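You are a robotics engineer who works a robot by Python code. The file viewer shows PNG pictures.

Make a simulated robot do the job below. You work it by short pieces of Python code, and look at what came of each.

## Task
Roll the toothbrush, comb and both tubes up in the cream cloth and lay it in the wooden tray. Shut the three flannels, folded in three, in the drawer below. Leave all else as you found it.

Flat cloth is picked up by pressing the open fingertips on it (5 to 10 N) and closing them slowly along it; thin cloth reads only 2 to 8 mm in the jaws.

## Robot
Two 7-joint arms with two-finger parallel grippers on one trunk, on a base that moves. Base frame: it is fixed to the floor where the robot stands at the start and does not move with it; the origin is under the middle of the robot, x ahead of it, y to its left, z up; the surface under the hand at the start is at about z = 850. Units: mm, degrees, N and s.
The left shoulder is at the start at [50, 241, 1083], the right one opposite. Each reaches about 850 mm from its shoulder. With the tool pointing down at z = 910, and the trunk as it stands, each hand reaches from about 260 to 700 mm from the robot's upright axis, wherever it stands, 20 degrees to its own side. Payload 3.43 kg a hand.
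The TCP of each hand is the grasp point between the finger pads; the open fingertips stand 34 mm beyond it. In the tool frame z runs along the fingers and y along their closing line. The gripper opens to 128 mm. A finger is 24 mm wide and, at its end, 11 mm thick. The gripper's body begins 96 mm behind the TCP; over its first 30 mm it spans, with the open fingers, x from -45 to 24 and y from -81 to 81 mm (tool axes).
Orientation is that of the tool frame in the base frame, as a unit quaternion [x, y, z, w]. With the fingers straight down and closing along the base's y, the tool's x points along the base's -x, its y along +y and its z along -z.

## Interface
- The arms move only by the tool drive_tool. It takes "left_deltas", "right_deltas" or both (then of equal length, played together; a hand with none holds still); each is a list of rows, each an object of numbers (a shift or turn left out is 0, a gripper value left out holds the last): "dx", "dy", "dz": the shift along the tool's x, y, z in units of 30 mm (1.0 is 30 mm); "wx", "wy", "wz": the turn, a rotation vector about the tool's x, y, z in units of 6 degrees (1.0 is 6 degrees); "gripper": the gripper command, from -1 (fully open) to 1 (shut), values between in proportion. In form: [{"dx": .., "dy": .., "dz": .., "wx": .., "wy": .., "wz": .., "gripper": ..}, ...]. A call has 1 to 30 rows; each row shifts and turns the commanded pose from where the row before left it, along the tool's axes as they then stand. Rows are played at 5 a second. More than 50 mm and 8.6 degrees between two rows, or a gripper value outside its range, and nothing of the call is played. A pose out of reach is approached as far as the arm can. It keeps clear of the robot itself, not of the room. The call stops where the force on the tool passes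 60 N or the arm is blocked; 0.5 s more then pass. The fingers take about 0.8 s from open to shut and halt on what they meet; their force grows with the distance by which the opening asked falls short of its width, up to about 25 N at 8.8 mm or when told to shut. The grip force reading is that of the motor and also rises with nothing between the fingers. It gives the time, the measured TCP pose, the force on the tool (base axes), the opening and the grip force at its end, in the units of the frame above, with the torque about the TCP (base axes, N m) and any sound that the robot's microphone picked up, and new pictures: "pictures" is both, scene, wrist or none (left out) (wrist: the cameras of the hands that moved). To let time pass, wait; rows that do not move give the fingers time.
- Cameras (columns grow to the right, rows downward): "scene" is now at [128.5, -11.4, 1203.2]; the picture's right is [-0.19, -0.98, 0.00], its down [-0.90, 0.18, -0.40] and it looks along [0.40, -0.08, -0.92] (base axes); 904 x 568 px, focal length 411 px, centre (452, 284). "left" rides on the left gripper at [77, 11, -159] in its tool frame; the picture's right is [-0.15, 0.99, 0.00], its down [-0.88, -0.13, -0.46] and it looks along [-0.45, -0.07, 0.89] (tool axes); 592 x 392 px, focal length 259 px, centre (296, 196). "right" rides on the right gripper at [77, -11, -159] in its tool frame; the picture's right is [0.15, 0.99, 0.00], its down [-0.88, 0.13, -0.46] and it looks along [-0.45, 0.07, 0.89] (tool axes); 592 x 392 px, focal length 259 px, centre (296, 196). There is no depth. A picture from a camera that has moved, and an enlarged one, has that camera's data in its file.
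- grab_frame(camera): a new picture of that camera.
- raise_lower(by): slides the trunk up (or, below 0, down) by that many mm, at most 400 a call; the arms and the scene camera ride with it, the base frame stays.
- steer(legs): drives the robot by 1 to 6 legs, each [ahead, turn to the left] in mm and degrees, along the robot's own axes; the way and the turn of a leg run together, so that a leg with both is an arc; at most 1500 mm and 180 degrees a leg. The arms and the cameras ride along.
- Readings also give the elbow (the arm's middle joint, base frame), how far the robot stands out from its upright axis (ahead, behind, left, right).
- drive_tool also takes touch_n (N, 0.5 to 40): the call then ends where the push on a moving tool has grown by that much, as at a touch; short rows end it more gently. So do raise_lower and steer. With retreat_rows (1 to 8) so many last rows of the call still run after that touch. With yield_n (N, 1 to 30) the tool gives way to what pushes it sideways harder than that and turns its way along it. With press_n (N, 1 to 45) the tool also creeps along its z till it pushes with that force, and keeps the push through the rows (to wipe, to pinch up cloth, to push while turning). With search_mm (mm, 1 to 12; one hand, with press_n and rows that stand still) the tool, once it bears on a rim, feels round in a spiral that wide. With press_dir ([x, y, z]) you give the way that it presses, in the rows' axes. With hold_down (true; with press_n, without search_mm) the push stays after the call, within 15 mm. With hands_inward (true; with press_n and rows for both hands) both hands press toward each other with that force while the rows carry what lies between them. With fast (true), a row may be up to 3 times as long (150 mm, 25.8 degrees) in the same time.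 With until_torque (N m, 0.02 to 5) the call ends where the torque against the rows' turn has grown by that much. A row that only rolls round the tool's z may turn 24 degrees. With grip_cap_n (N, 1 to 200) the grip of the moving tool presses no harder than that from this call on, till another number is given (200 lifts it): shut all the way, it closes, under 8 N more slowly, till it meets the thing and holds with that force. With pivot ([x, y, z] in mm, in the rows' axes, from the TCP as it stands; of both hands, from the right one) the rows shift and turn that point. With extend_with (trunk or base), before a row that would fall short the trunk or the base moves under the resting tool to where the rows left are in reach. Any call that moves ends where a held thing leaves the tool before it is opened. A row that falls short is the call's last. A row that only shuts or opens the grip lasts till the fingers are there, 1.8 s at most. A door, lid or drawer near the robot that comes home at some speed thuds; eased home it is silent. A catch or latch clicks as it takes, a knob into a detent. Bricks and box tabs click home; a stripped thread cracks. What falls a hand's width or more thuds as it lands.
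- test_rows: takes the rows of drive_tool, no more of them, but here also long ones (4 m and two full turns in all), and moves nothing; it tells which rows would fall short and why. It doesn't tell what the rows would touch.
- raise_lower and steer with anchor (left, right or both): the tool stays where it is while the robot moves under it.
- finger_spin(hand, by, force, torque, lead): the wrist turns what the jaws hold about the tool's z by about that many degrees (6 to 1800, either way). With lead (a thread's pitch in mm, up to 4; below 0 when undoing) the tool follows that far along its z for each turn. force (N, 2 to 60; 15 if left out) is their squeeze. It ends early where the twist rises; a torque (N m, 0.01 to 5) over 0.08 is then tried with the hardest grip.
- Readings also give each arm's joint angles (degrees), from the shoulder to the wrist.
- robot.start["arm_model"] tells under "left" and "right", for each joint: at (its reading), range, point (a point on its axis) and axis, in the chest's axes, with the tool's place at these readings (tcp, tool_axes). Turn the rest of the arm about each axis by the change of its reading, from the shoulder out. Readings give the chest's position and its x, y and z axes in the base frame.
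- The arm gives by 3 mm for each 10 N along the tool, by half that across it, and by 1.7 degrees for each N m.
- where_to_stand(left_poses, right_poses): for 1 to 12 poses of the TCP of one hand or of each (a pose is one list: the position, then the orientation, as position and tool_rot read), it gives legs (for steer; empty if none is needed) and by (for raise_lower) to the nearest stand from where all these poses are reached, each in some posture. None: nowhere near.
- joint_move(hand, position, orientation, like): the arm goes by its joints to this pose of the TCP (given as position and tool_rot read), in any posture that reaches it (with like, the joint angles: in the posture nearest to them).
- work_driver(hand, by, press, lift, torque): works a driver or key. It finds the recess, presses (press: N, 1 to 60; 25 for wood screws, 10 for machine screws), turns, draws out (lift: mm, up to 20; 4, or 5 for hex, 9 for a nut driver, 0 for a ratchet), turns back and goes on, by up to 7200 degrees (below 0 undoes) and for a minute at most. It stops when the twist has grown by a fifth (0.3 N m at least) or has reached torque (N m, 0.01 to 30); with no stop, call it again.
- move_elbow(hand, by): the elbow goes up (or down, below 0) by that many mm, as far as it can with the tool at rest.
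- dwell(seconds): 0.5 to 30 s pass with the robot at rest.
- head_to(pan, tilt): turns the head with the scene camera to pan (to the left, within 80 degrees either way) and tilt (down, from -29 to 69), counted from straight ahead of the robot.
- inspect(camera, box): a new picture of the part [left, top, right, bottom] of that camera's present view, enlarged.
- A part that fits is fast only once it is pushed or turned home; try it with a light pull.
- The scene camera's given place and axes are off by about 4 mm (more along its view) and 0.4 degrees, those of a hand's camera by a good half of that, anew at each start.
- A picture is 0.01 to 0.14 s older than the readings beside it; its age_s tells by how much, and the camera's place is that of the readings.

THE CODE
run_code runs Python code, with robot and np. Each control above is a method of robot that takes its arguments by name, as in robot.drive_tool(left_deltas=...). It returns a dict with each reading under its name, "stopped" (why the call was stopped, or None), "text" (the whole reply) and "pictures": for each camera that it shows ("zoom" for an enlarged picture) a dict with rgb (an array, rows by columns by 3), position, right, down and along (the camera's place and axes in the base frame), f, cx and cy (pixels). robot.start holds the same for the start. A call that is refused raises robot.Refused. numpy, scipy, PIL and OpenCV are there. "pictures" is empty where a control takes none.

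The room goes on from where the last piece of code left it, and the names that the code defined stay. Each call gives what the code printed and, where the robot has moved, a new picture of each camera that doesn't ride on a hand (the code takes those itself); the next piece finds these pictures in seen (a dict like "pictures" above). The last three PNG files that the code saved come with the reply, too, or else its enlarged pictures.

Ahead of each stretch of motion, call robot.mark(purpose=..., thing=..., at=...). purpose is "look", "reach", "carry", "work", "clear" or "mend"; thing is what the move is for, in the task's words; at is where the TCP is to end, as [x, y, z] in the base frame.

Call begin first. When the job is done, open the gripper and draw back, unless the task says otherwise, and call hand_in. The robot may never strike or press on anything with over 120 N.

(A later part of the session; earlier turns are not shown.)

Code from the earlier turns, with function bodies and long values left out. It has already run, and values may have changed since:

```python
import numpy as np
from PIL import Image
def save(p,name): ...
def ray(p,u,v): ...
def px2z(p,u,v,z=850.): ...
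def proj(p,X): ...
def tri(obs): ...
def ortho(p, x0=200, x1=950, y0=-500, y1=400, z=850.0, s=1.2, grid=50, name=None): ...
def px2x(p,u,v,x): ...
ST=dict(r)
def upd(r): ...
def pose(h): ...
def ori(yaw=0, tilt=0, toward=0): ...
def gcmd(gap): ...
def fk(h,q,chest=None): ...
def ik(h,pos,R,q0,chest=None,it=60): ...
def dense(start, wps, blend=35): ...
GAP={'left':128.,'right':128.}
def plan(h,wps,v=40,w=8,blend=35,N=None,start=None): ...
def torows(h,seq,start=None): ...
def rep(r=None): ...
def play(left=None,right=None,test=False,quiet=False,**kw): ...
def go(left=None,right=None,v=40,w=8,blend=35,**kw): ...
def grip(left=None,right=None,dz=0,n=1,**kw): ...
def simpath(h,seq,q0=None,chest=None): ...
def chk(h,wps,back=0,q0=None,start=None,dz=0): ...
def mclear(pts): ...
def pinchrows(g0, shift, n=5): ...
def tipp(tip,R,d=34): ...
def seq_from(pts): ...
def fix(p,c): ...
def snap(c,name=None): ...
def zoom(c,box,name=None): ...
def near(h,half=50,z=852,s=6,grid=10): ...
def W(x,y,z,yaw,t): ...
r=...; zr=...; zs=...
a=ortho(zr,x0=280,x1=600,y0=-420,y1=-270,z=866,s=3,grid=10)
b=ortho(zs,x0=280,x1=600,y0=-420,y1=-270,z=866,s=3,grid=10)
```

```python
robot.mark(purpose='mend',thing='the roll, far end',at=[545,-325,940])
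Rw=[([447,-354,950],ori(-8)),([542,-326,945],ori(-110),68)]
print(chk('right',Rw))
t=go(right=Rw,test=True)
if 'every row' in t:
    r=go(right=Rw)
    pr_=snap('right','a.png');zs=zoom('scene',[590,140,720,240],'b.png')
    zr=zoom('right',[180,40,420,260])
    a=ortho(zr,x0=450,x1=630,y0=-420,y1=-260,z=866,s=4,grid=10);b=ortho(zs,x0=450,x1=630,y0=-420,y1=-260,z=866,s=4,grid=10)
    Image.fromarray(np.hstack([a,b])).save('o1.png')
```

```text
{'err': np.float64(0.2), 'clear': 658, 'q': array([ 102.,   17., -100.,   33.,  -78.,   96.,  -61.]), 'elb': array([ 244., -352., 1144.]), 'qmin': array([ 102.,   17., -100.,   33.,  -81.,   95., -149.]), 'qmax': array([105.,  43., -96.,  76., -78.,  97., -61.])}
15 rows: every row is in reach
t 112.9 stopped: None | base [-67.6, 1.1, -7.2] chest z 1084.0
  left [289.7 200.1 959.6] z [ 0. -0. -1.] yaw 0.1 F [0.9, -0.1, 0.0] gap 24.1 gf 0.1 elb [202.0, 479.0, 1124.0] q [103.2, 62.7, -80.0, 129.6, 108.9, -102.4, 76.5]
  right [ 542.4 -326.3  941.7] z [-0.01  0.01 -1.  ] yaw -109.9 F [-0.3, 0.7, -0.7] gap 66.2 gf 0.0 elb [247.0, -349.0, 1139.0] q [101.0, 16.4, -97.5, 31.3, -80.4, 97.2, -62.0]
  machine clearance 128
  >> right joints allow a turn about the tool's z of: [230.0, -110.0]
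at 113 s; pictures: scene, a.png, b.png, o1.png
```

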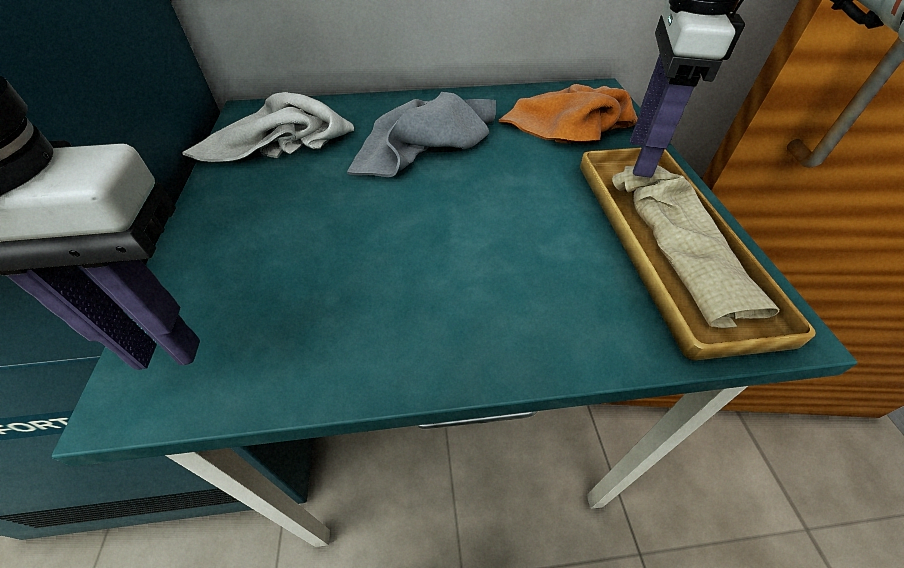

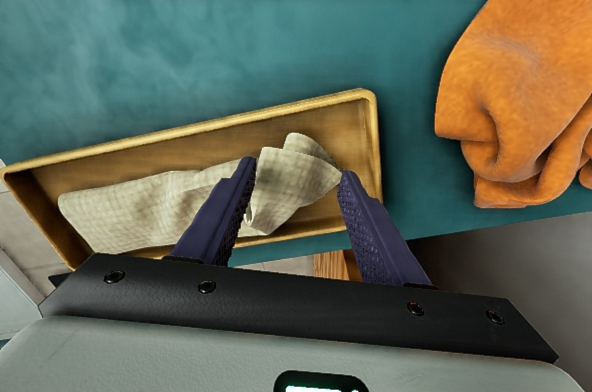

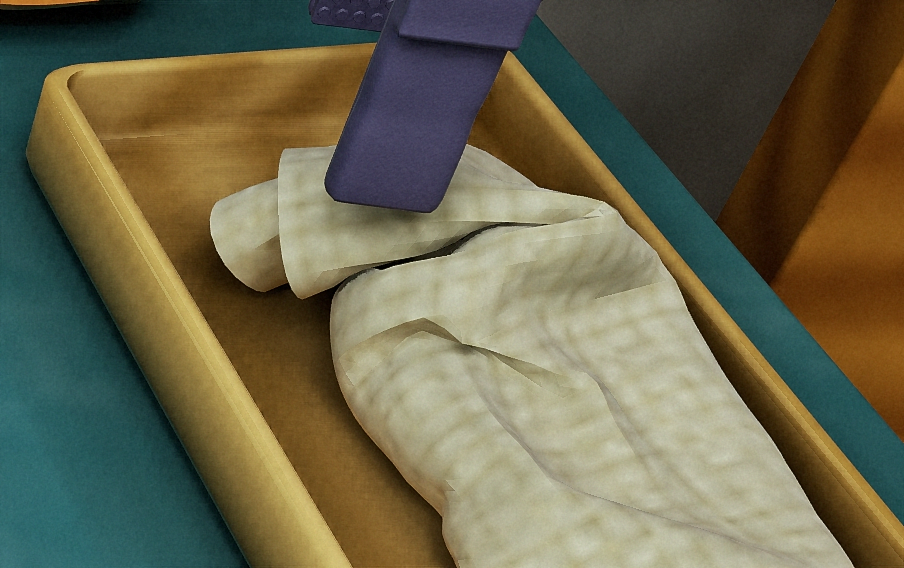

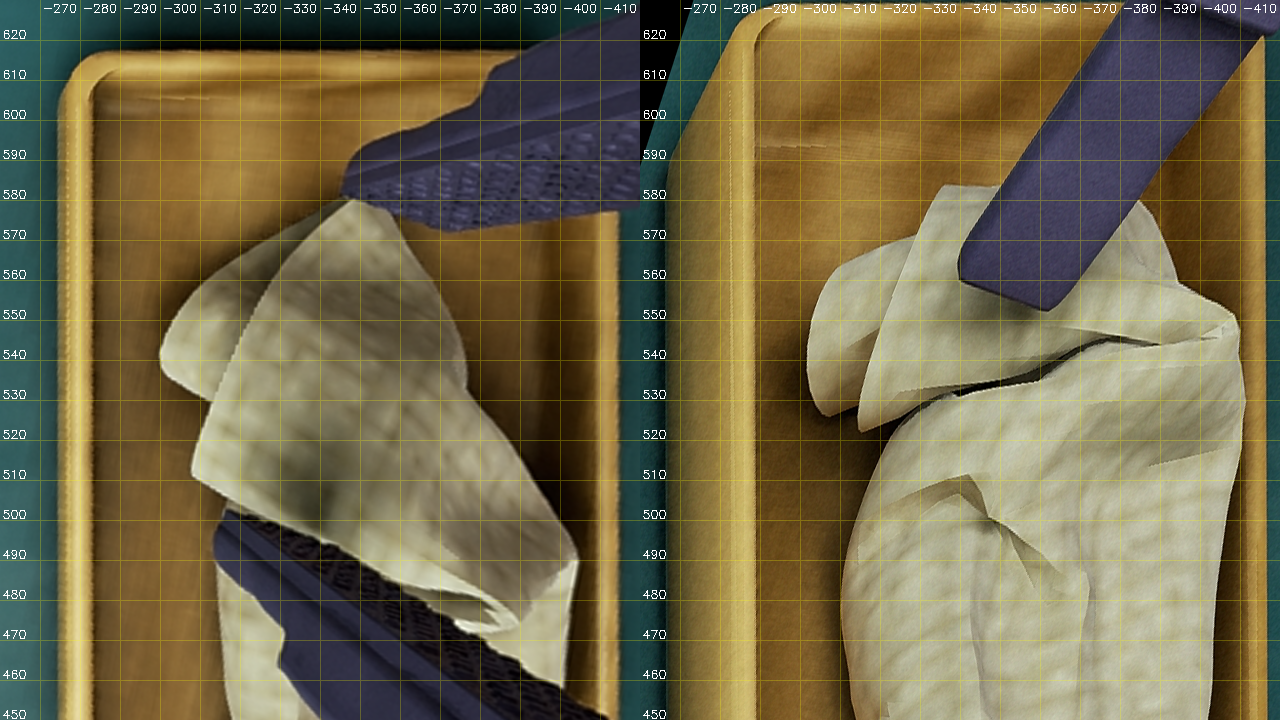

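```python
Rq=ori(-112)
r=go(right=[([545,-329,922],Rq,78)],v=15,quiet=True)
r=go(right=[([545,-329,886],Rq)],v=5,touch_n=6)
zoom('scene',[590,140,720,240],'a.png')
```

```text
t 116.4 stopped: stopped in row 9 (right hand): the force on the tool changed by as much as was asked; the commanded pose now lies on the row's line, as far along as the tool got | base [-67.6, 1.1, -7.2] chest z 1083.9
  left [289.4 200.2 959.6] z [ 0. -0. -1.] yaw 0.1 F [1.1, 0.2, -0.5] gap 24.1 gf 0.0 elb [202.0, 479.0, 1124.0] q [103.2, 62.7, -80.0, 129.6, 108.9, -102.4, 76.5]
  right [ 545.1 -328.3  892.2] z [ 0. -0. -1.] yaw -112.2 F [0.3, 0.7, 2.3] gap 78.1 gf 0.1 elb [246.0, -360.0, 1116.0] q [96.7, 18.5, -98.1, 35.6, -81.7, 91.6, -57.9]
  machine clearance 129
  >> right joints allow a turn about the tool's z of: [230.0, -110.0]
  >> stopped in row 9 (right hand): the force on the tool changed by as much as was asked; the commanded pose now lies on the row's line, as far along as the tool got
at 116 s; pictures: scene, a.png
```

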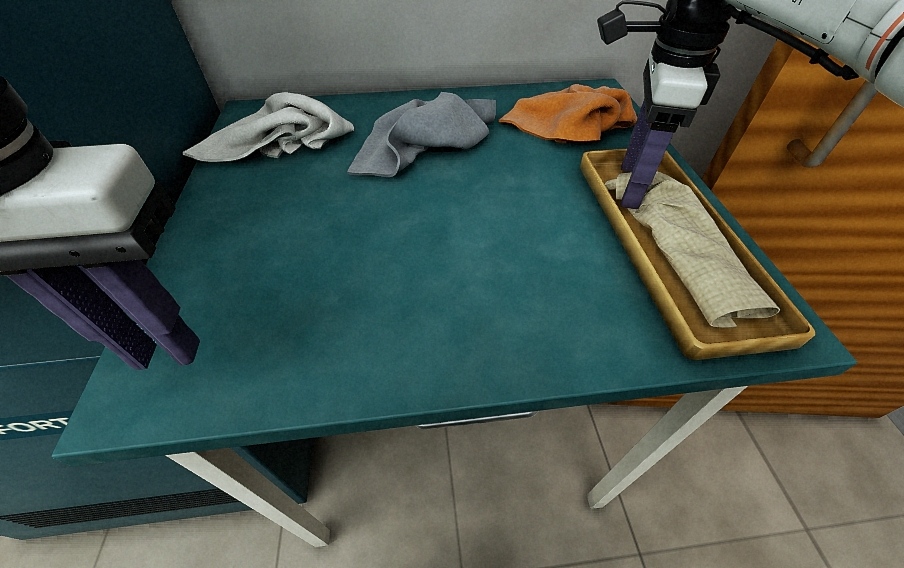

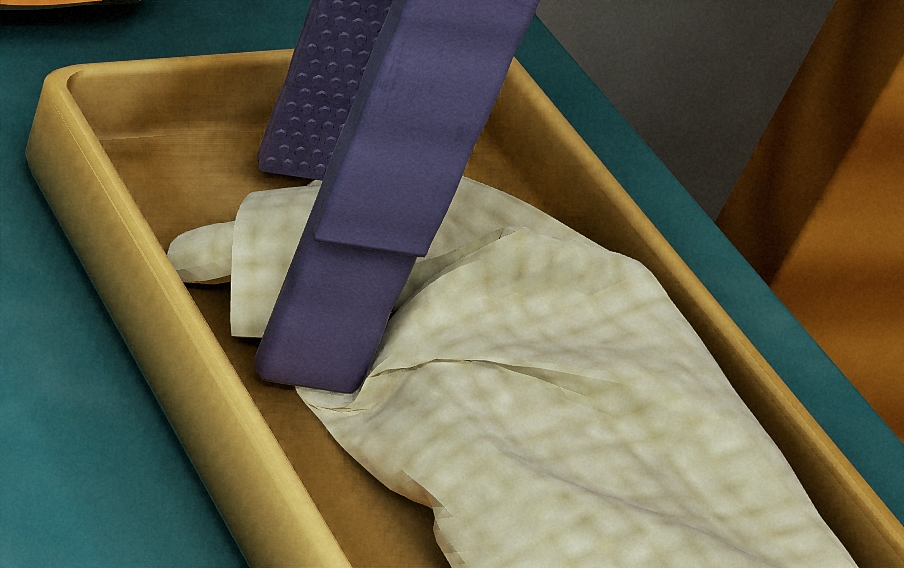

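```python
r=go(right=[([547,-330,894],Rq)],quiet=True)
r=grip(right=0,n=4,grip_cap_n=200)
r=upd(robot.drive_tool(right_deltas=[{}]*2));rep(r)
zoom('scene',[590,140,720,240],'a.png')
if ST['right_finger_gap']>1:
    robot.mark(purpose='mend',thing='draw the roll back onto the table',at=[520,-200,945])
    Rw=[([555,-325,945],ori(-122)),([550,-270,955],ori(-120)),([520,-200,950],ori(-105))]
    r=go(right=Rw,v=18,pictures='wrist');save(r['pictures']['right'],'b.png')
    zoom('scene',[500,130,850,370],'c.png')
```

```text
t 124.6 stopped: None | base [-67.6, 1.1, -7.2] chest z 1084.0
  left [289.5 200.2 959.7] z [ 0. -0. -1.] yaw 0.1 F [1.1, 0.1, -0.3] gap 24.1 gf 0.0 elb [202.0, 479.0, 1124.0] q [103.2, 62.7, -80.0, 129.6, 108.9, -102.4, 76.5]
  right [ 546.9 -330.5  894.3] z [ 0.  0. -1.] yaw -112.2 F [-1.2, 1.3, 0.8] gap 7.2 gf 13.6 elb [247.0, -356.0, 1116.0] q [96.7, 17.7, -97.8, 33.4, -81.4, 92.0, -59.3]
  machine clearance 129
  >> right joints allow a turn about the tool's z of: [230.0, -110.0]
t 125.3 stopped: None | base [-67.6, 1.1, -7.2] chest z 1084.0
  left [289.5 200.2 959.7] z [ 0. -0. -1.] yaw 0.1 F [1.0, 0.1, -0.7] gap 24.1 gf 0.1 elb [202.0, 479.0, 1124.0] q [103.2, 62.7, -80.0, 129.6, 108.9, -102.4, 76.5]
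  right [ 546.9 -330.5  894.3] z [ 0.  0. -1.] yaw -112.2 F [-1.1, 1.3, 0.9] gap 7.2 gf 13.3 elb [247.0, -356.0, 1116.0] q [96.7, 17.7, -97.8, 33.4, -81.4, 92.0, -59.3]
  machine clearance 129
  >> right joints allow a turn about the tool's z of: [230.0, -110.0]
t 128.1 stopped: None | base [-67.6, 1.1, -7.2] chest z 1083.9
  left [289.7 200.1 959.6] z [ 0. -0. -1.] yaw 0.1 F [0.6, 0.7, -0.4] gap 24.1 gf 0.0 elb [202.0, 479.0, 1124.0] q [103.2, 62.7, -80.0, 129.6, 108.9, -102.4, 76.5]
  right [ 520.  -200.2  948.5] z [ 0.  0. -1.] yaw -105.0 F [-0.7, 0.8, -0.1] gap 6.8 gf 12.2 elb [251.0, -330.0, 1148.0] q [102.3, 12.8, -94.8, 49.1, -79.5, 96.3, -45.5]
  machine clearance 128
  >> right joints allow a turn about the tool's z of: [220.0, -120.0]
at 128 s; pictures: scene, a.png, b.png, c.png
```

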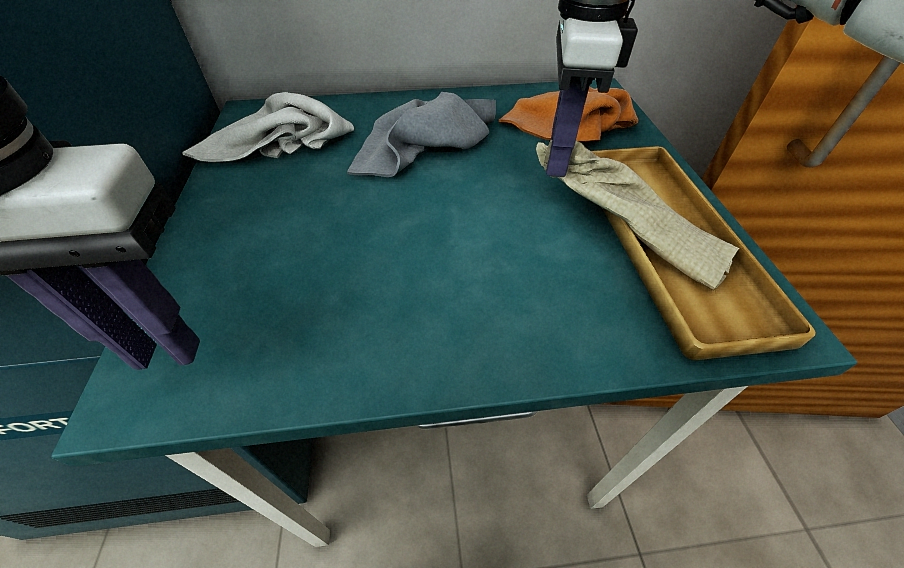

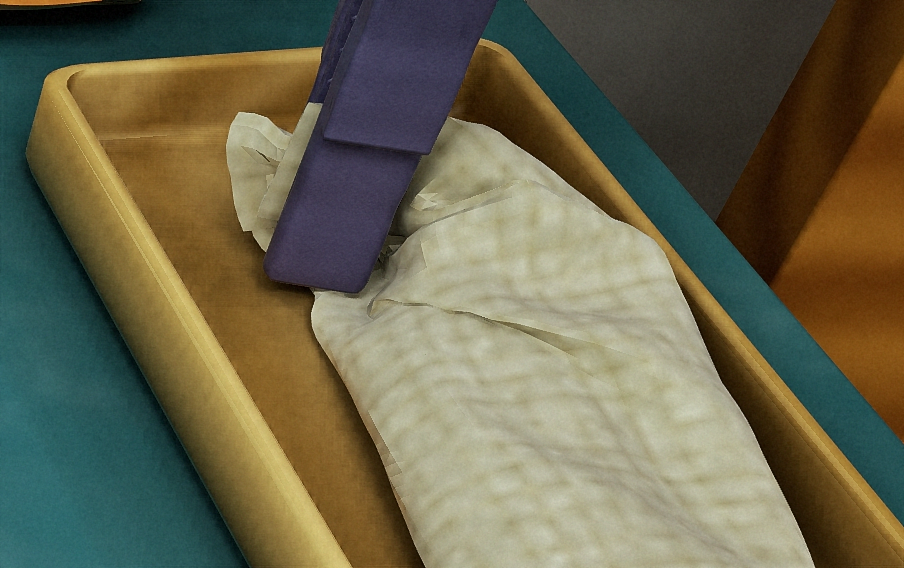

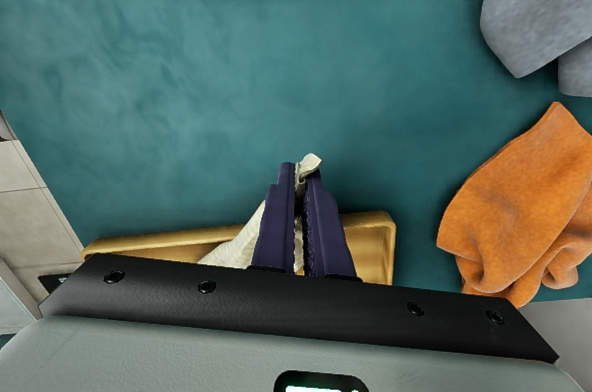

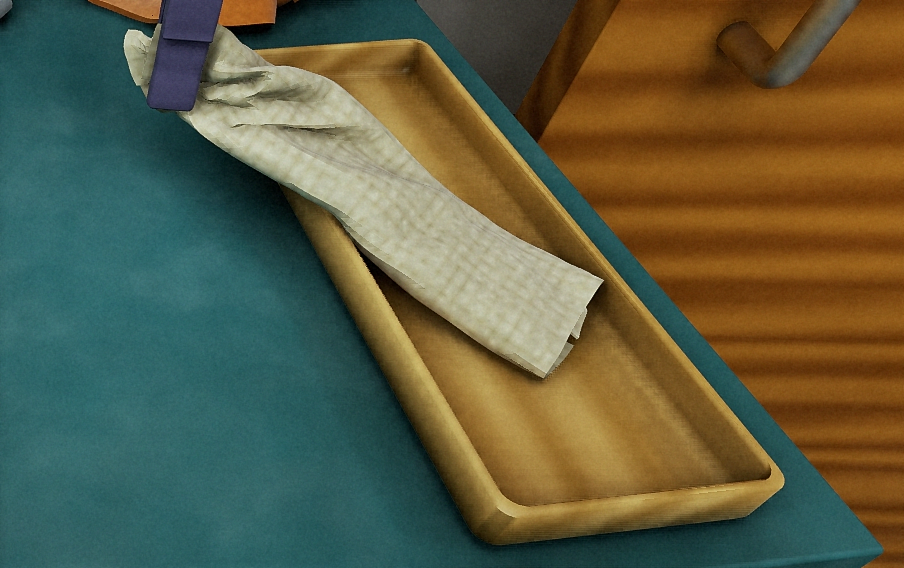

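```python
robot.mark(purpose='mend',thing='draw the roll back onto the table',at=[440,72,895])
Rw=[([465,-110,938],ori(-95)),([440,-20,915],ori(-90)),([440,72,895],ori(-90))]
print(chk('right',Rw))
t=go(right=Rw,v=20,test=True)
if 'every row' in t:
    r=go(right=Rw,v=20,pictures='wrist');snap('left','a.png')
    zs=zoom('scene',[320,170,640,370],'c.png')
```

```text
{'err': np.float64(0.1), 'clear': 260, 'q': array([ 98., -18., -94.,  46., -80.,  91., -34.]), 'elb': array([ 257., -166., 1124.]), 'qmin': array([ 98., -18., -94.,  46., -80.,  91., -43.]), 'qmax': array([102.,  13., -93.,  67., -78.,  96., -32.])}
16 rows: every row is in reach
t 131.8 stopped: None | base [-67.6, 1.1, -7.2] chest z 1084.0
  left [289.7 200.  959.6] z [ 0. -0. -1.] yaw 0.1 F [-0.3, 0.8, -0.7] gap 24.1 gf 0.1 elb [202.0, 479.0, 1124.0] q [103.2, 62.7, -80.0, 129.6, 108.9, -102.4, 76.5]
  right [439.7  69.6 893.6] z [ 0. -0. -1.] yaw -90.2 F [-0.9, -1.0, -1.3] gap 6.8 gf 12.4 elb [258.0, -169.0, 1122.1] q [97.9, -17.4, -93.8, 46.2, -80.5, 90.9, -33.3]
  machine clearance 128
  >> right joints allow a turn about the tool's z of: [40.0, -130.0]
at 132 s; pictures: scene, a.png, c.png
```

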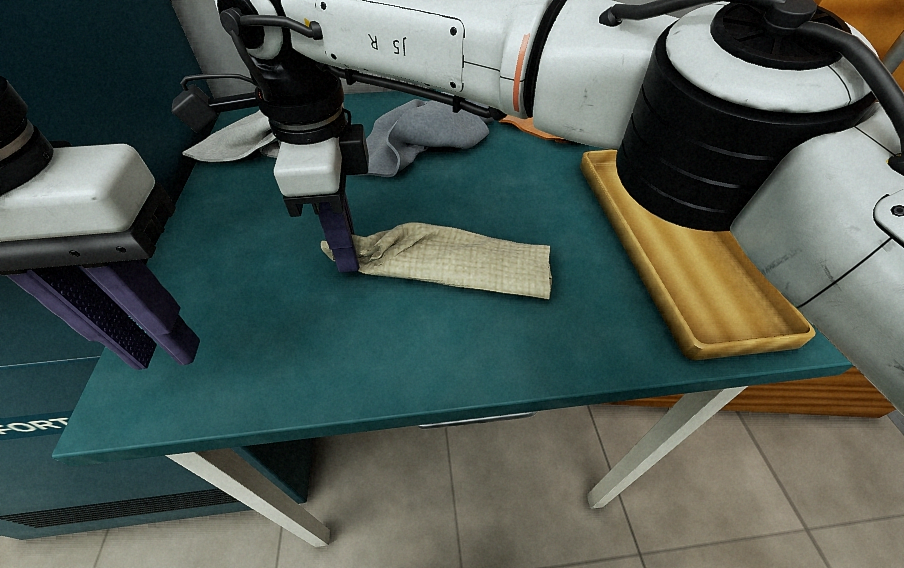

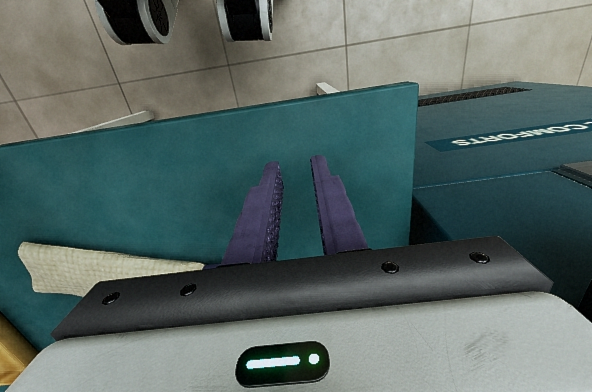

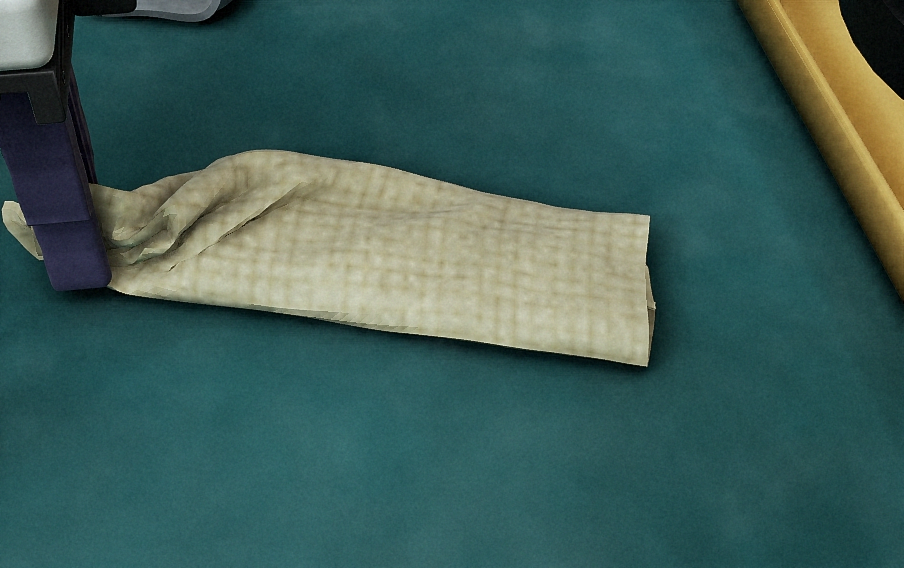

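```python
robot.mark(purpose='mend',thing='cream cloth, outer turn',at=[385,-150,950])
grip(right=44,quiet=True)
Rw=[([440,60,945],ori(-90)),([385,-150,955],ori(-90),50)]
Lw=[([350,120,965],ori(-90),50)]
print(chk('left',Lw),chk('right',Rw))
t=go(left=Lw,right=Rw,test=True)
if 'every row' in t:
    r=go(left=Lw,right=Rw)
    pl_=snap('left','a.png');pr_=snap('right','b.png');zs=zoom('scene',[290,170,610,370])
    ortho(zs,x0=300,x1=540,y0=-220,y1=140,z=858,s=3,grid=20,name='o1.png')
```

```text
{'err': np.float64(0.2), 'clear': 86, 'q': array([  98.,   43.,  -77.,  113.,  103., -105.,  -11.]), 'elb': array([ 277.,  400., 1120.]), 'qmin': array([  98.,   43.,  -80.,  113.,  103., -105.,  -11.]), 'qmax': array([ 103.,   62.,  -77.,  129.,  109., -102.,   72.])} {'err': np.float64(0.0), 'clear': 266, 'q': array([104.,  27., -90.,  93., -77.,  96., -30.]), 'elb': array([ 220., -399., 1155.]), 'qmin': array([100., -17., -93.,  46., -79.,  93., -34.]), 'qmax': array([104.,  27., -90.,  93., -77.,  96., -28.])}
13 rows: every row is in reach
t 135.9 stopped: None | base [-67.6, 1.1, -7.2] chest z 1084.3
  left [349.7 120.1 964.8] z [ 0.    0.01 -1.  ] yaw -90.4 F [-0.4, 0.9, 0.2] gap 49.1 gf 0.1 elb [276.0, 400.0, 1126.0] q [99.1, 43.0, -78.5, 112.8, 103.3, -103.8, -11.4]
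  right [ 385.8 -150.   955.4] z [ 0. -0. -1.] yaw -89.8 F [-1.8, 0.6, -0.8] gap 49.9 gf 0.1 elb [219.0, -398.0, 1159.0] q [105.1, 26.5, -90.7, 92.8, -76.3, 95.3, -30.3]
  machine clearance 86
  >> left joints allow a turn about the tool's z of: [160.0, -190.0]
  >> right joints allow a turn about the tool's z of: [230.0, -140.0]
at 136 s; pictures: scene, a.png, b.png, o1.png
```

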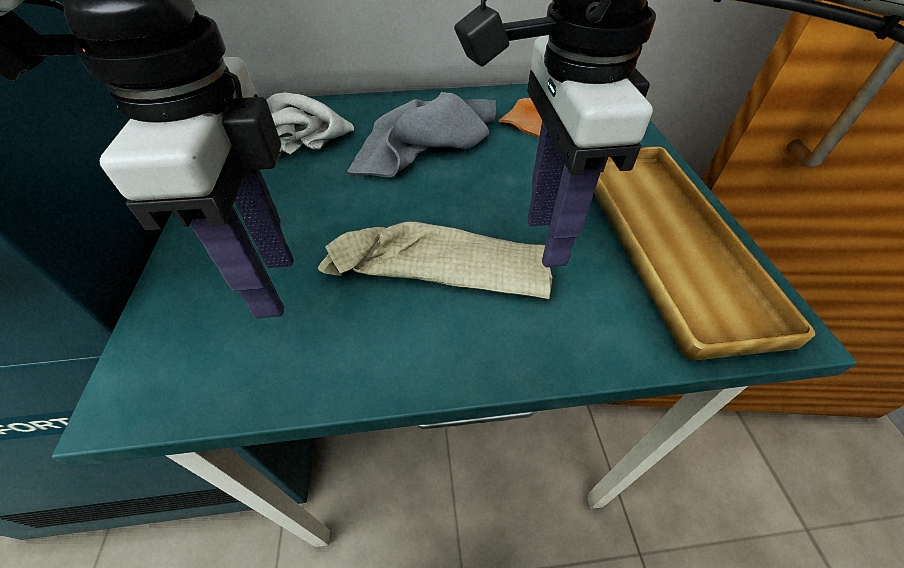

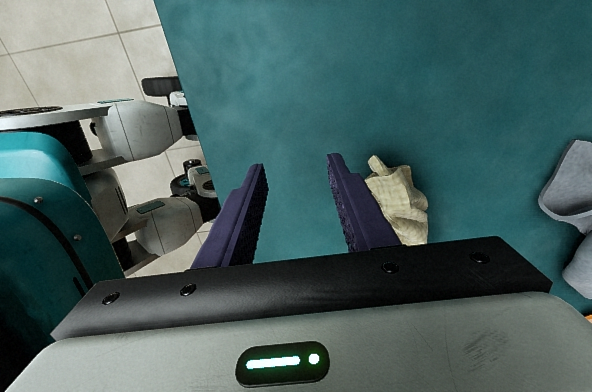

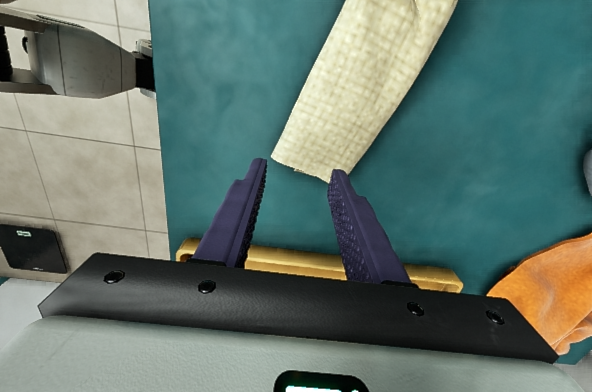

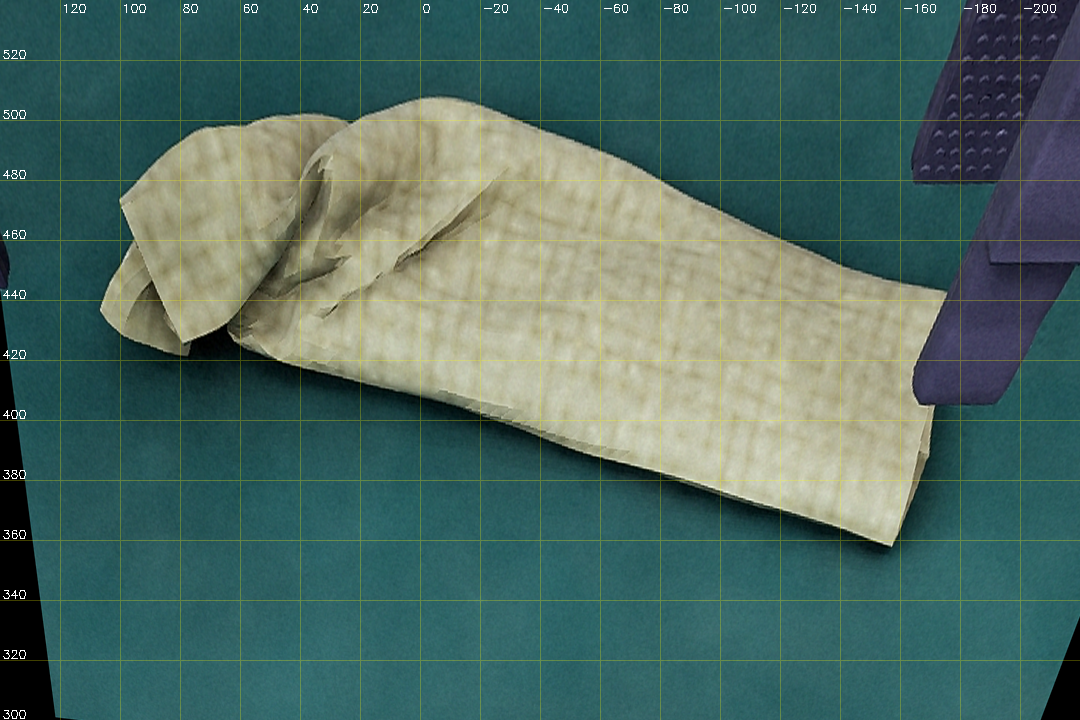

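```python
az=np.radians(-17.5);nrm=np.array([np.cos(az),np.sin(az),0]);Rf=ori(-107.5)
fl=np.array([417.,32,0]);fr=np.array([365.,-137,0])
# far finger 15 mm inside the fold, gap 26
cl=fl+nrm*(15-13);cr=fr+nrm*(17-13)
Lw=[(cl+[0,0,935],Rf,26),(cl+[0,0,900],Rf)];Rw=[(cr+[0,0,930],Rf,26),(cr+[0,0,900],Rf)]
print(chk('left',Lw),chk('right',Rw))
t=go(left=Lw,right=Rw,test=True)
```

```text
{'err': np.float64(0.0), 'clear': 69, 'q': array([ 92.,  25., -84.,  92.,  92., -97., -34.]), 'elb': array([ 317.,  312., 1099.]), 'qmin': array([  92.,   25.,  -84.,   91.,   92., -103.,  -34.]), 'qmax': array([ 98.,  40., -79., 109., 102., -97., -15.])} {'err': np.float64(0.1), 'clear': 470, 'q': array([101.,  27., -95.,  99., -80.,  89.,  -8.]), 'elb': array([ 222., -401., 1139.]), 'qmin': array([101.,  27., -95.,  94., -80.,  89., -25.]), 'qmax': array([105.,  27., -91.,  99., -76.,  94.,  -8.])}
5 rows: every row is in reach
at 136 s; pictures: scene
```

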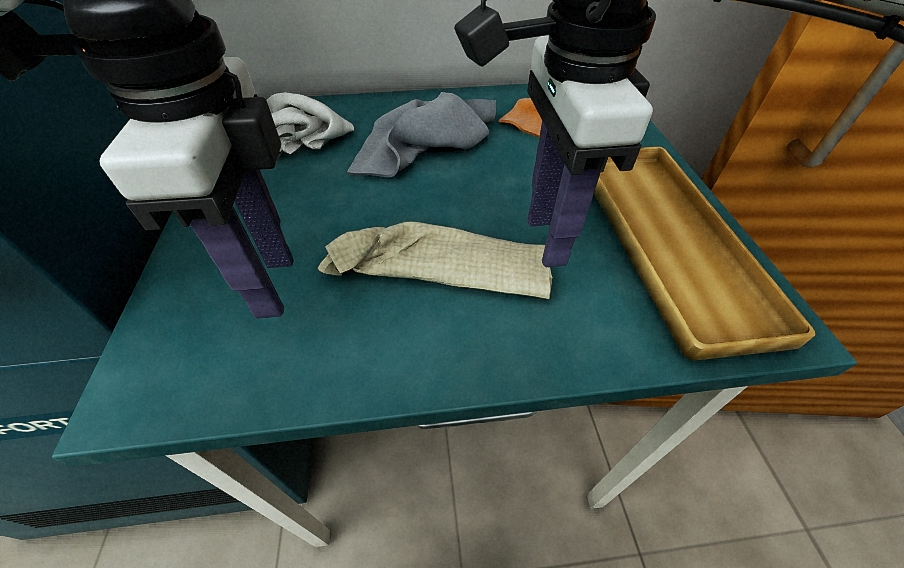

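```python
robot.mark(purpose='mend',thing='cream cloth, outer turn',at=list(cr+[0,0,887]))
r=go(left=Lw,right=Rw,v=30,quiet=True)
r=go(left=[(cl+[0,0,887],Rf)],right=[(cr+[0,0,887],Rf)],v=4,touch_n=6)
Image.fromarray(np.hstack([near('left',z=855),near('right',z=855)])).save('o1.png')
zs=zoom('scene',[290,170,610,370],'a.png')
```

```text
t 138.8 stopped: stopped in row 3 (left hand): the force on the tool changed by as much as was asked; the commanded pose now lies on the row's line, as far along as the tool got | base [-67.6, 1.1, -7.2] chest z 1085.7
  left [421.   30.6 905.9] z [ 0.01 -0.01 -1.  ] yaw -107.1 F [-0.2, 0.1, 5.5] gap 24.8 gf 0.1 elb [317.0, 313.0, 1101.0] q [92.5, 25.4, -83.3, 92.1, 92.0, -97.0, -33.2]
  right [ 368.7 -138.6  898. ] z [-0.01  0.   -1.  ] yaw -107.2 F [-0.5, 0.2, -0.7] gap 26.5 gf 0.0 elb [223.0, -401.0, 1137.0] q [100.6, 27.0, -94.6, 98.8, -80.3, 88.9, -8.2]
  machine clearance 69
  >> left joints allow a turn about the tool's z of: [130.0, -200.0]
  >> right joints allow a turn about the tool's z of: [180.0, -160.0]
  >> stopped in row 3 (left hand): the force on the tool changed by as much as was asked; the commanded pose now lies on the row's line, as far along as the tool got
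at 139 s; pictures: scene, o1.png, a.png
```

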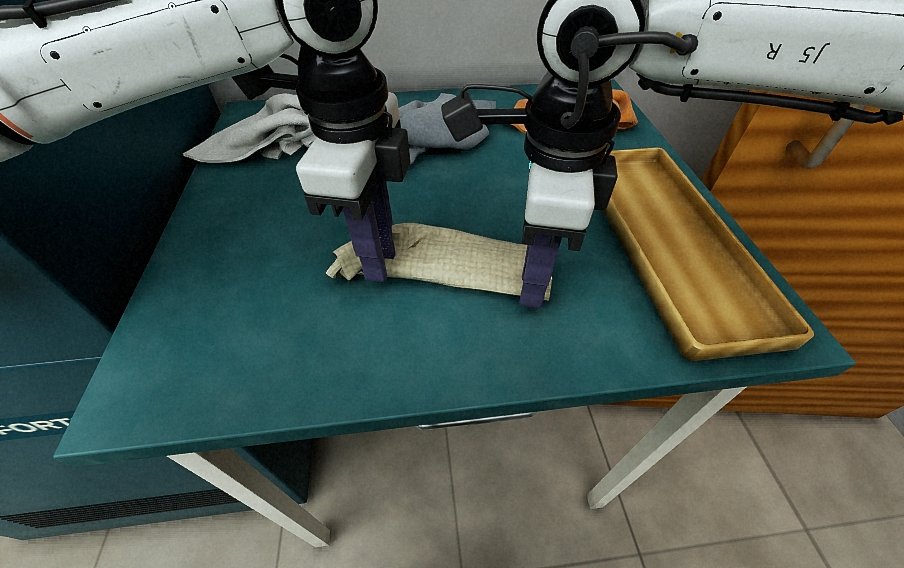

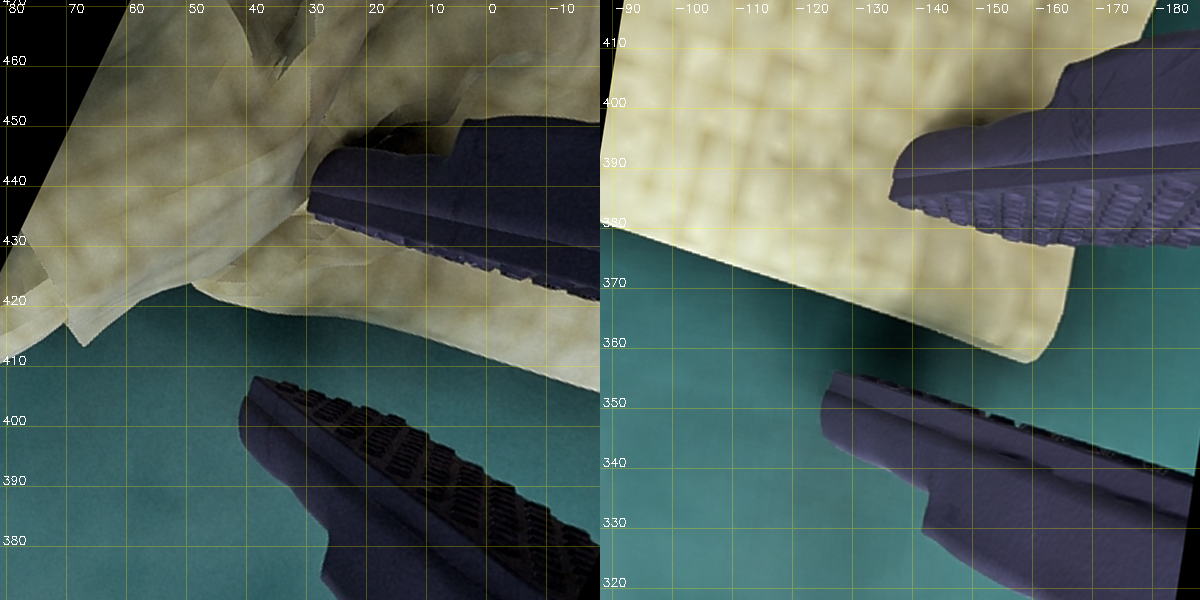

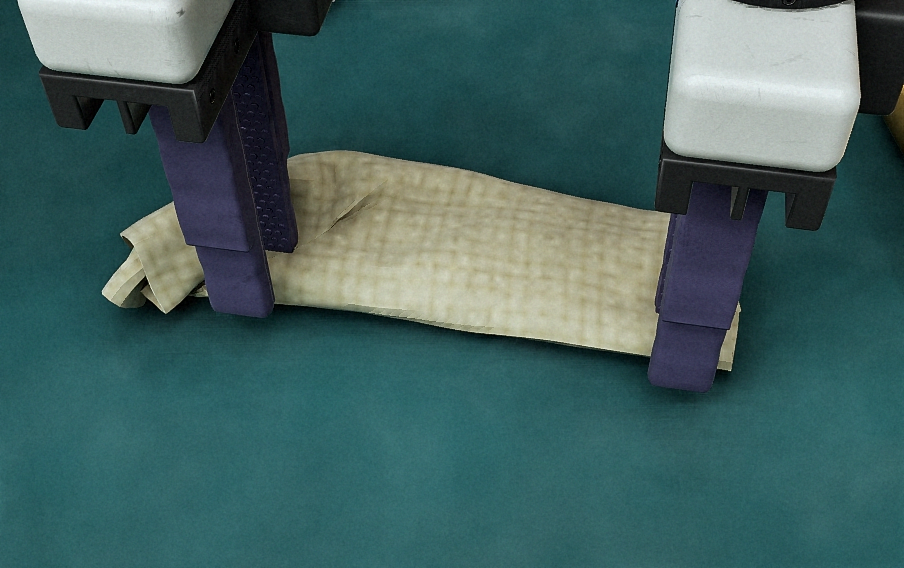

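```python
r=go(left=[([415,50,945],Rf),([385,120,960],Rf)],right=[(cr+[0,0,887],Rf)],v=25,quiet=True)
r=upd(robot.drive_tool(right_deltas=[{}]*3+pinchrows(26,0,4)+[{}],press_n=6));rep(r)
GAP['right']=0
zoom('right',[220,90,380,196],'b.png')
if ST['right_finger_gap']>1:
    p,_=pose('right')
    r=go(right=[(p+[10,-4,50],Rf),(p+[70,-22,85],Rf),(p+[135,-40,70],Rf)],v=22)
    zs=zoom('scene',[290,130,650,370],'a.png');snap('right','c.png')
```

```text
t 144.4 stopped: None | base [-67.6, 1.1, -7.2] chest z 1085.6
  left [386.3 120.6 959.3] z [-0.01  0.01 -1.  ] yaw -107.4 F [-0.1, -0.3, -0.6] gap 25.0 gf 0.0 elb [281.0, 391.0, 1131.0] q [100.1, 41.0, -82.6, 104.5, 101.7, -102.3, -35.3]
  right [ 369.7 -137.1  889.5] z [ 0.01  0.   -1.  ] yaw -108.0 F [0.6, 1.1, 5.8] gap 2.9 gf 25.2 elb [223.0, -402.0, 1133.0] q [99.9, 27.1, -95.1, 99.9, -82.1, 87.5, -6.7]
  machine clearance 73
  >> right joints allow a turn about the tool's z of: [180.0, -160.0]
t 147.8 stopped: None | base [-67.6, 1.1, -7.2] chest z 1085.7
  left [386.5 120.3 959.3] z [-0.01  0.01 -1.  ] yaw -107.5 F [-0.2, -0.3, -0.3] gap 25.0 gf 0.1 elb [281.0, 391.0, 1131.0] q [100.1, 41.0, -82.6, 104.5, 101.7, -102.3, -35.3]
  right [ 504.4 -177.4  954.1] z [-0.01 -0.   -1.  ] yaw -107.6 F [-1.3, 0.2, -0.6] gap 2.9 gf 25.0 elb [251.0, -330.0, 1150.0] q [102.3, 12.8, -92.7, 54.3, -80.3, 97.5, -37.5]
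  machine clearance 73
  >> right joints allow a turn about the tool's z of: [210.0, -130.0]
at 148 s; pictures: scene, b.png, a.png, c.png
```

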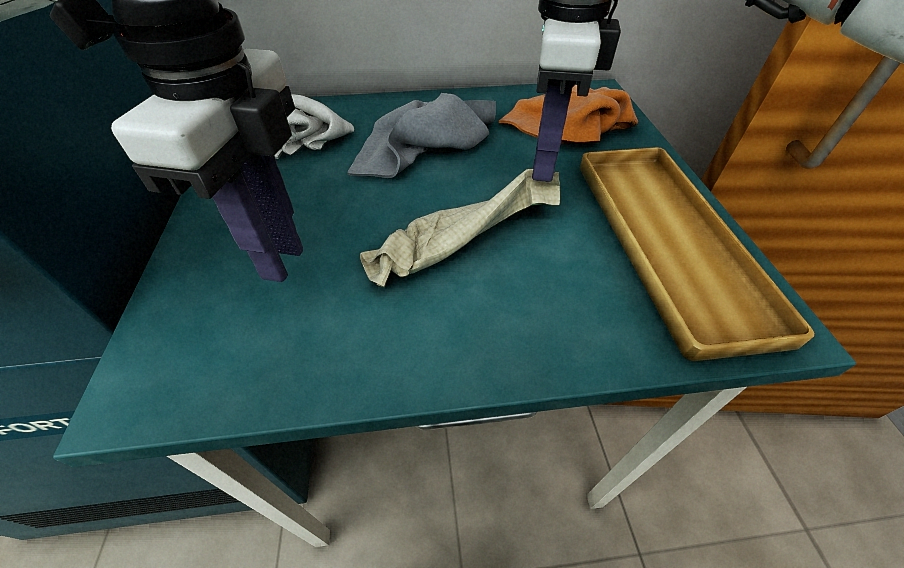

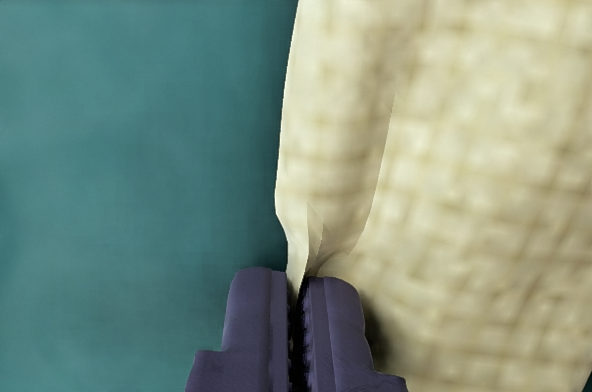

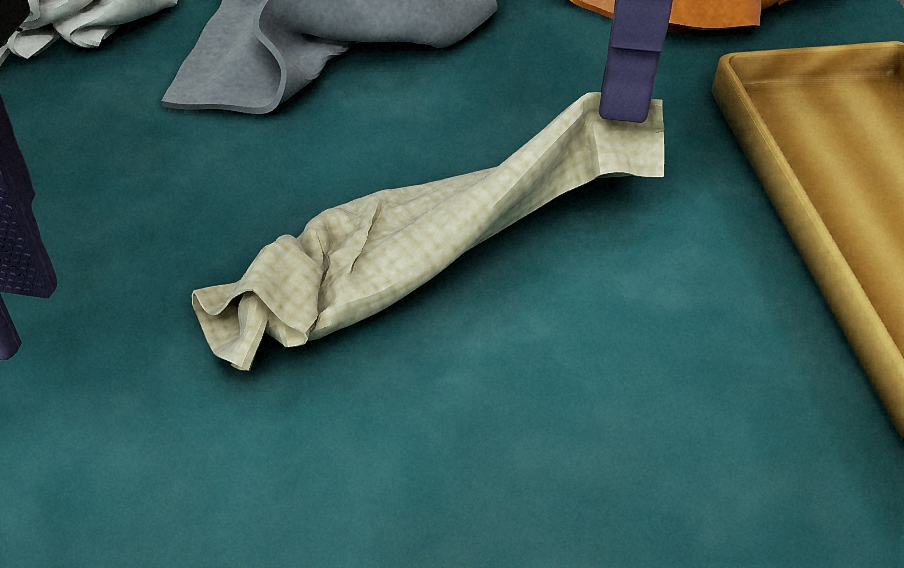

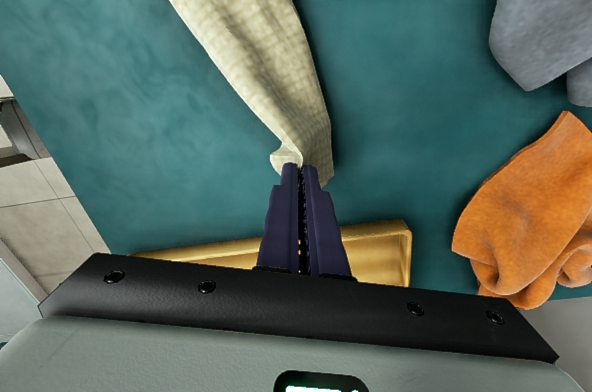

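```python
zoom('scene',[480,150,590,230],'a.png');zoom('scene',[345,205,475,300],'b.png');snap('left','c.png');
```

```text
at 148 s; pictures: a.png, b.png, c.png
```

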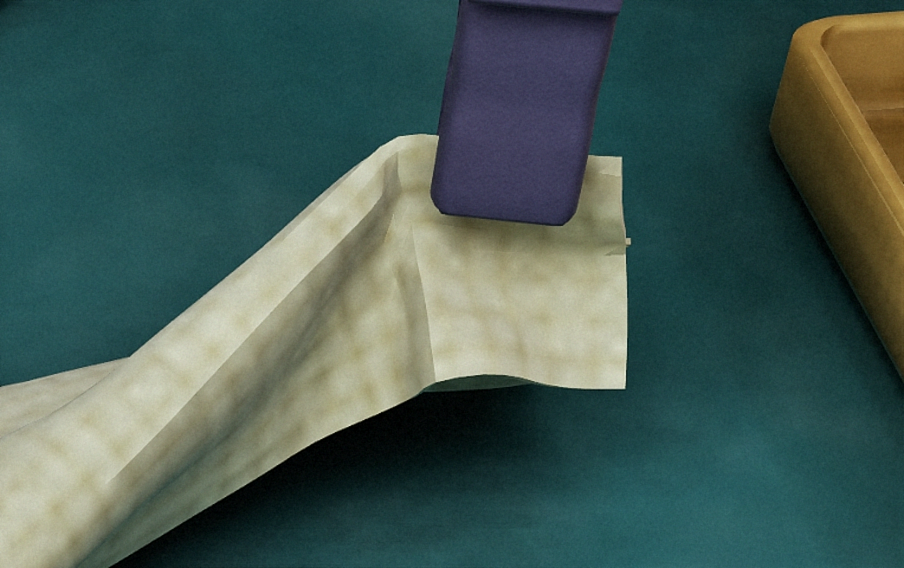

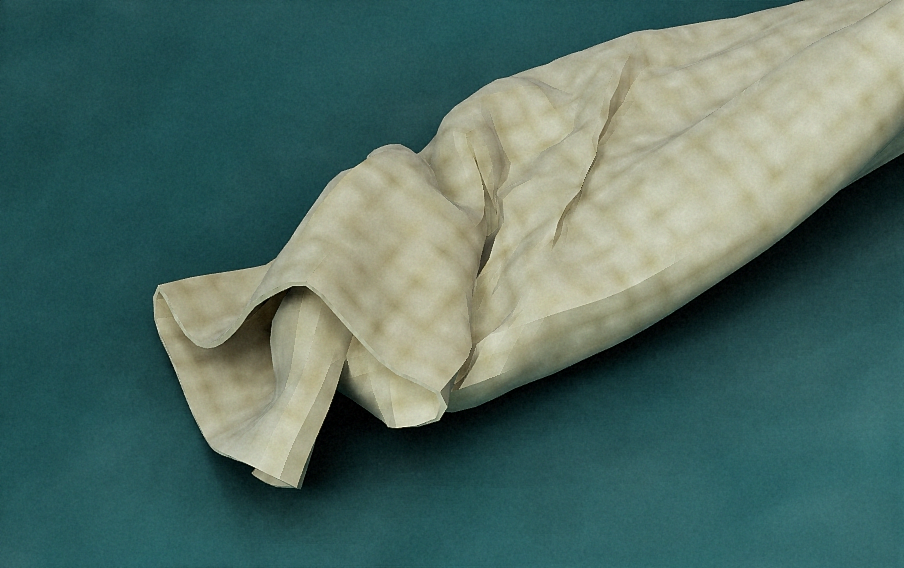

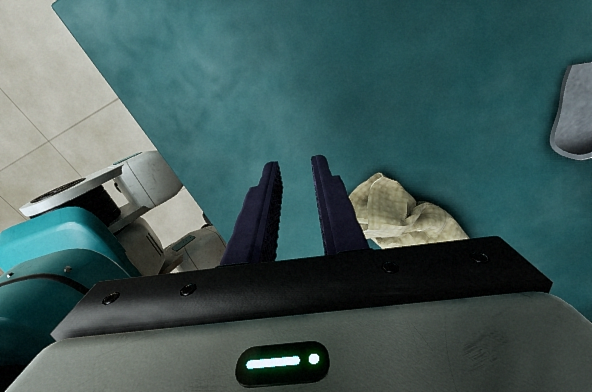

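```python
robot.mark(purpose='mend',thing='cream cloth, outer corner',at=[395,-200,889])
Rg=ori(-92)
Rw=[([430,-198,938],ori(-98)),([368,-198,917],Rg),([366,-198,908],Rg),([378,-198,900],Rg),([392,-198,890],Rg)]
r=go(right=Rw,v=16,blend=6)
zs=zoom('scene',[480,230,640,350],'a.png');zoom('right',[190,70,400,230],'b.png');
```

```text
t 151.1 stopped: None | base [-67.7, 1.1, -7.2] chest z 1085.7
  left [386.1 120.5 959.1] z [-0.01  0.01 -1.  ] yaw -107.5 F [-0.8, 0.0, -0.4] gap 25.0 gf 0.1 elb [281.0, 391.0, 1131.0] q [100.1, 41.0, -82.6, 104.5, 101.7, -102.2, -35.3]
  right [ 391.7 -197.7  893.7] z [-0.    0.01 -1.  ] yaw -91.9 F [-1.7, -0.6, 2.6] gap 2.9 gf 25.1 elb [203.0, -433.0, 1125.0] q [98.8, 34.1, -93.9, 95.9, -82.3, 90.0, -33.4]
  machine clearance 74
  >> right joints allow a turn about the tool's z of: [210.0, -130.0]
at 151 s; pictures: scene, a.png, b.png
```

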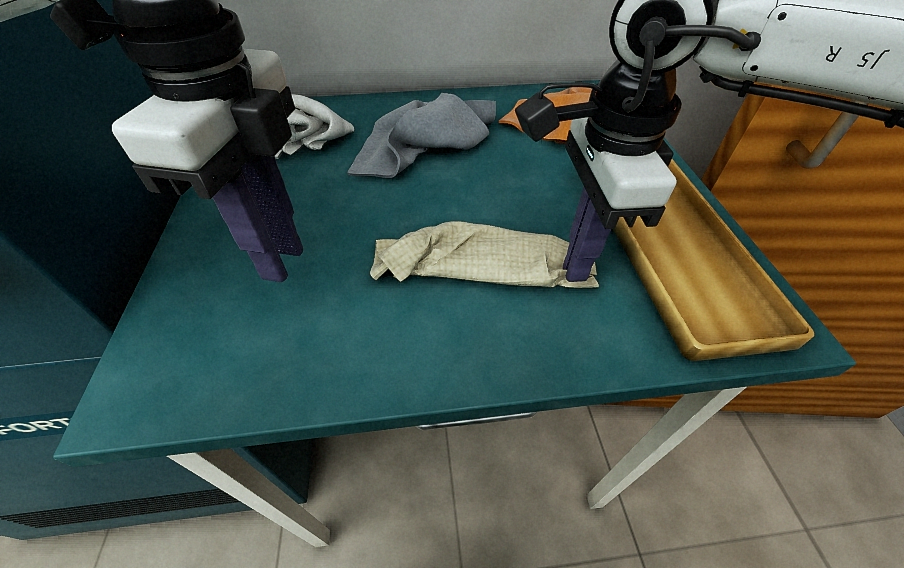

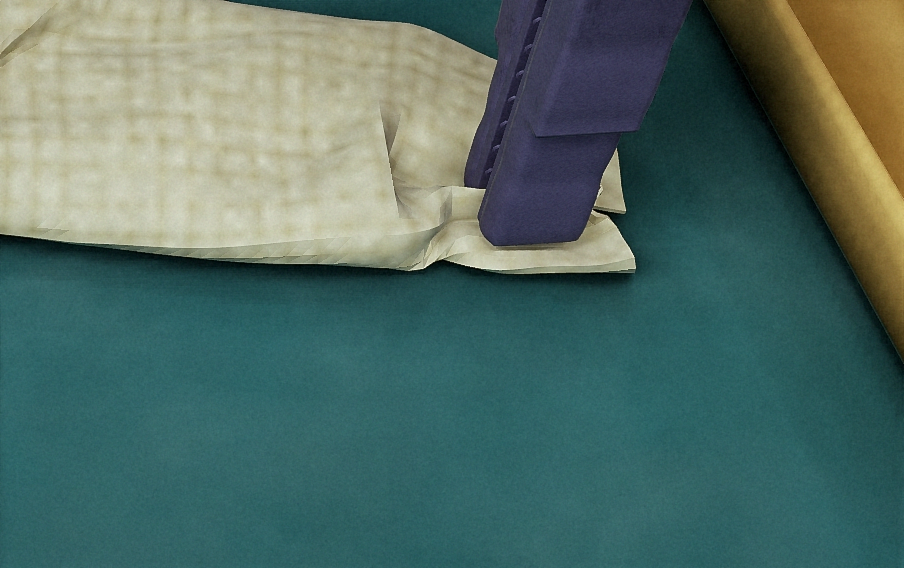

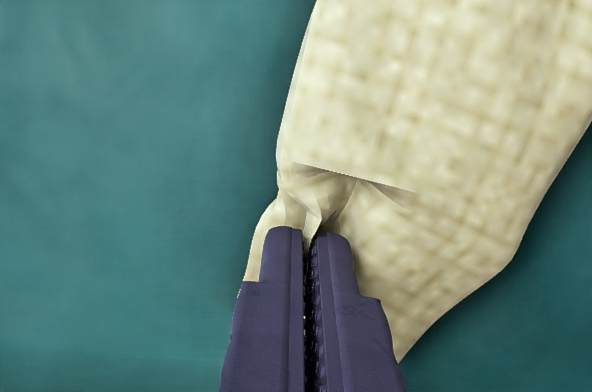

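```python
robot.mark(purpose='mend',thing='cream cloth, outer layer',at=[440,-130,950])
grip(right=26,quiet=True)
r=go(right=[([392,-198,935],Rg),([438,-135,950],ori(-90),30)],v=25)
pr_=snap('right','b.png');zs=zoom('scene',[350,190,630,330],'a.png')
a=ortho(pr_,x0=350,x1=520,y0=-240,y1=80,z=862,s=3.3,grid=20);b=ortho(zs,x0=350,x1=520,y0=-240,y1=80,z=862,s=3.3,grid=20)
Image.fromarray(np.vstack([a,b])).save('o1.png')
```

```text
t 153.8 stopped: None | base [-67.6, 1.1, -7.2] chest z 1085.6
  left [386.6 120.4 959.2] z [-0.01  0.01 -1.  ] yaw -107.5 F [-0.2, 0.0, -0.3] gap 25.0 gf 0.0 elb [281.0, 391.0, 1131.0] q [100.1, 41.0, -82.6, 104.5, 101.7, -102.3, -35.3]
  right [ 438.4 -134.4  948.9] z [-0. -0. -1.] yaw -90.2 F [-1.8, -0.4, -0.7] gap 29.0 gf 0.1 elb [241.0, -358.0, 1151.0] q [102.6, 18.1, -90.7, 76.9, -79.1, 96.0, -37.5]
  machine clearance 73
  >> right joints allow a turn about the tool's z of: [230.0, -130.0]
at 154 s; pictures: scene, b.png, a.png, o1.png
```

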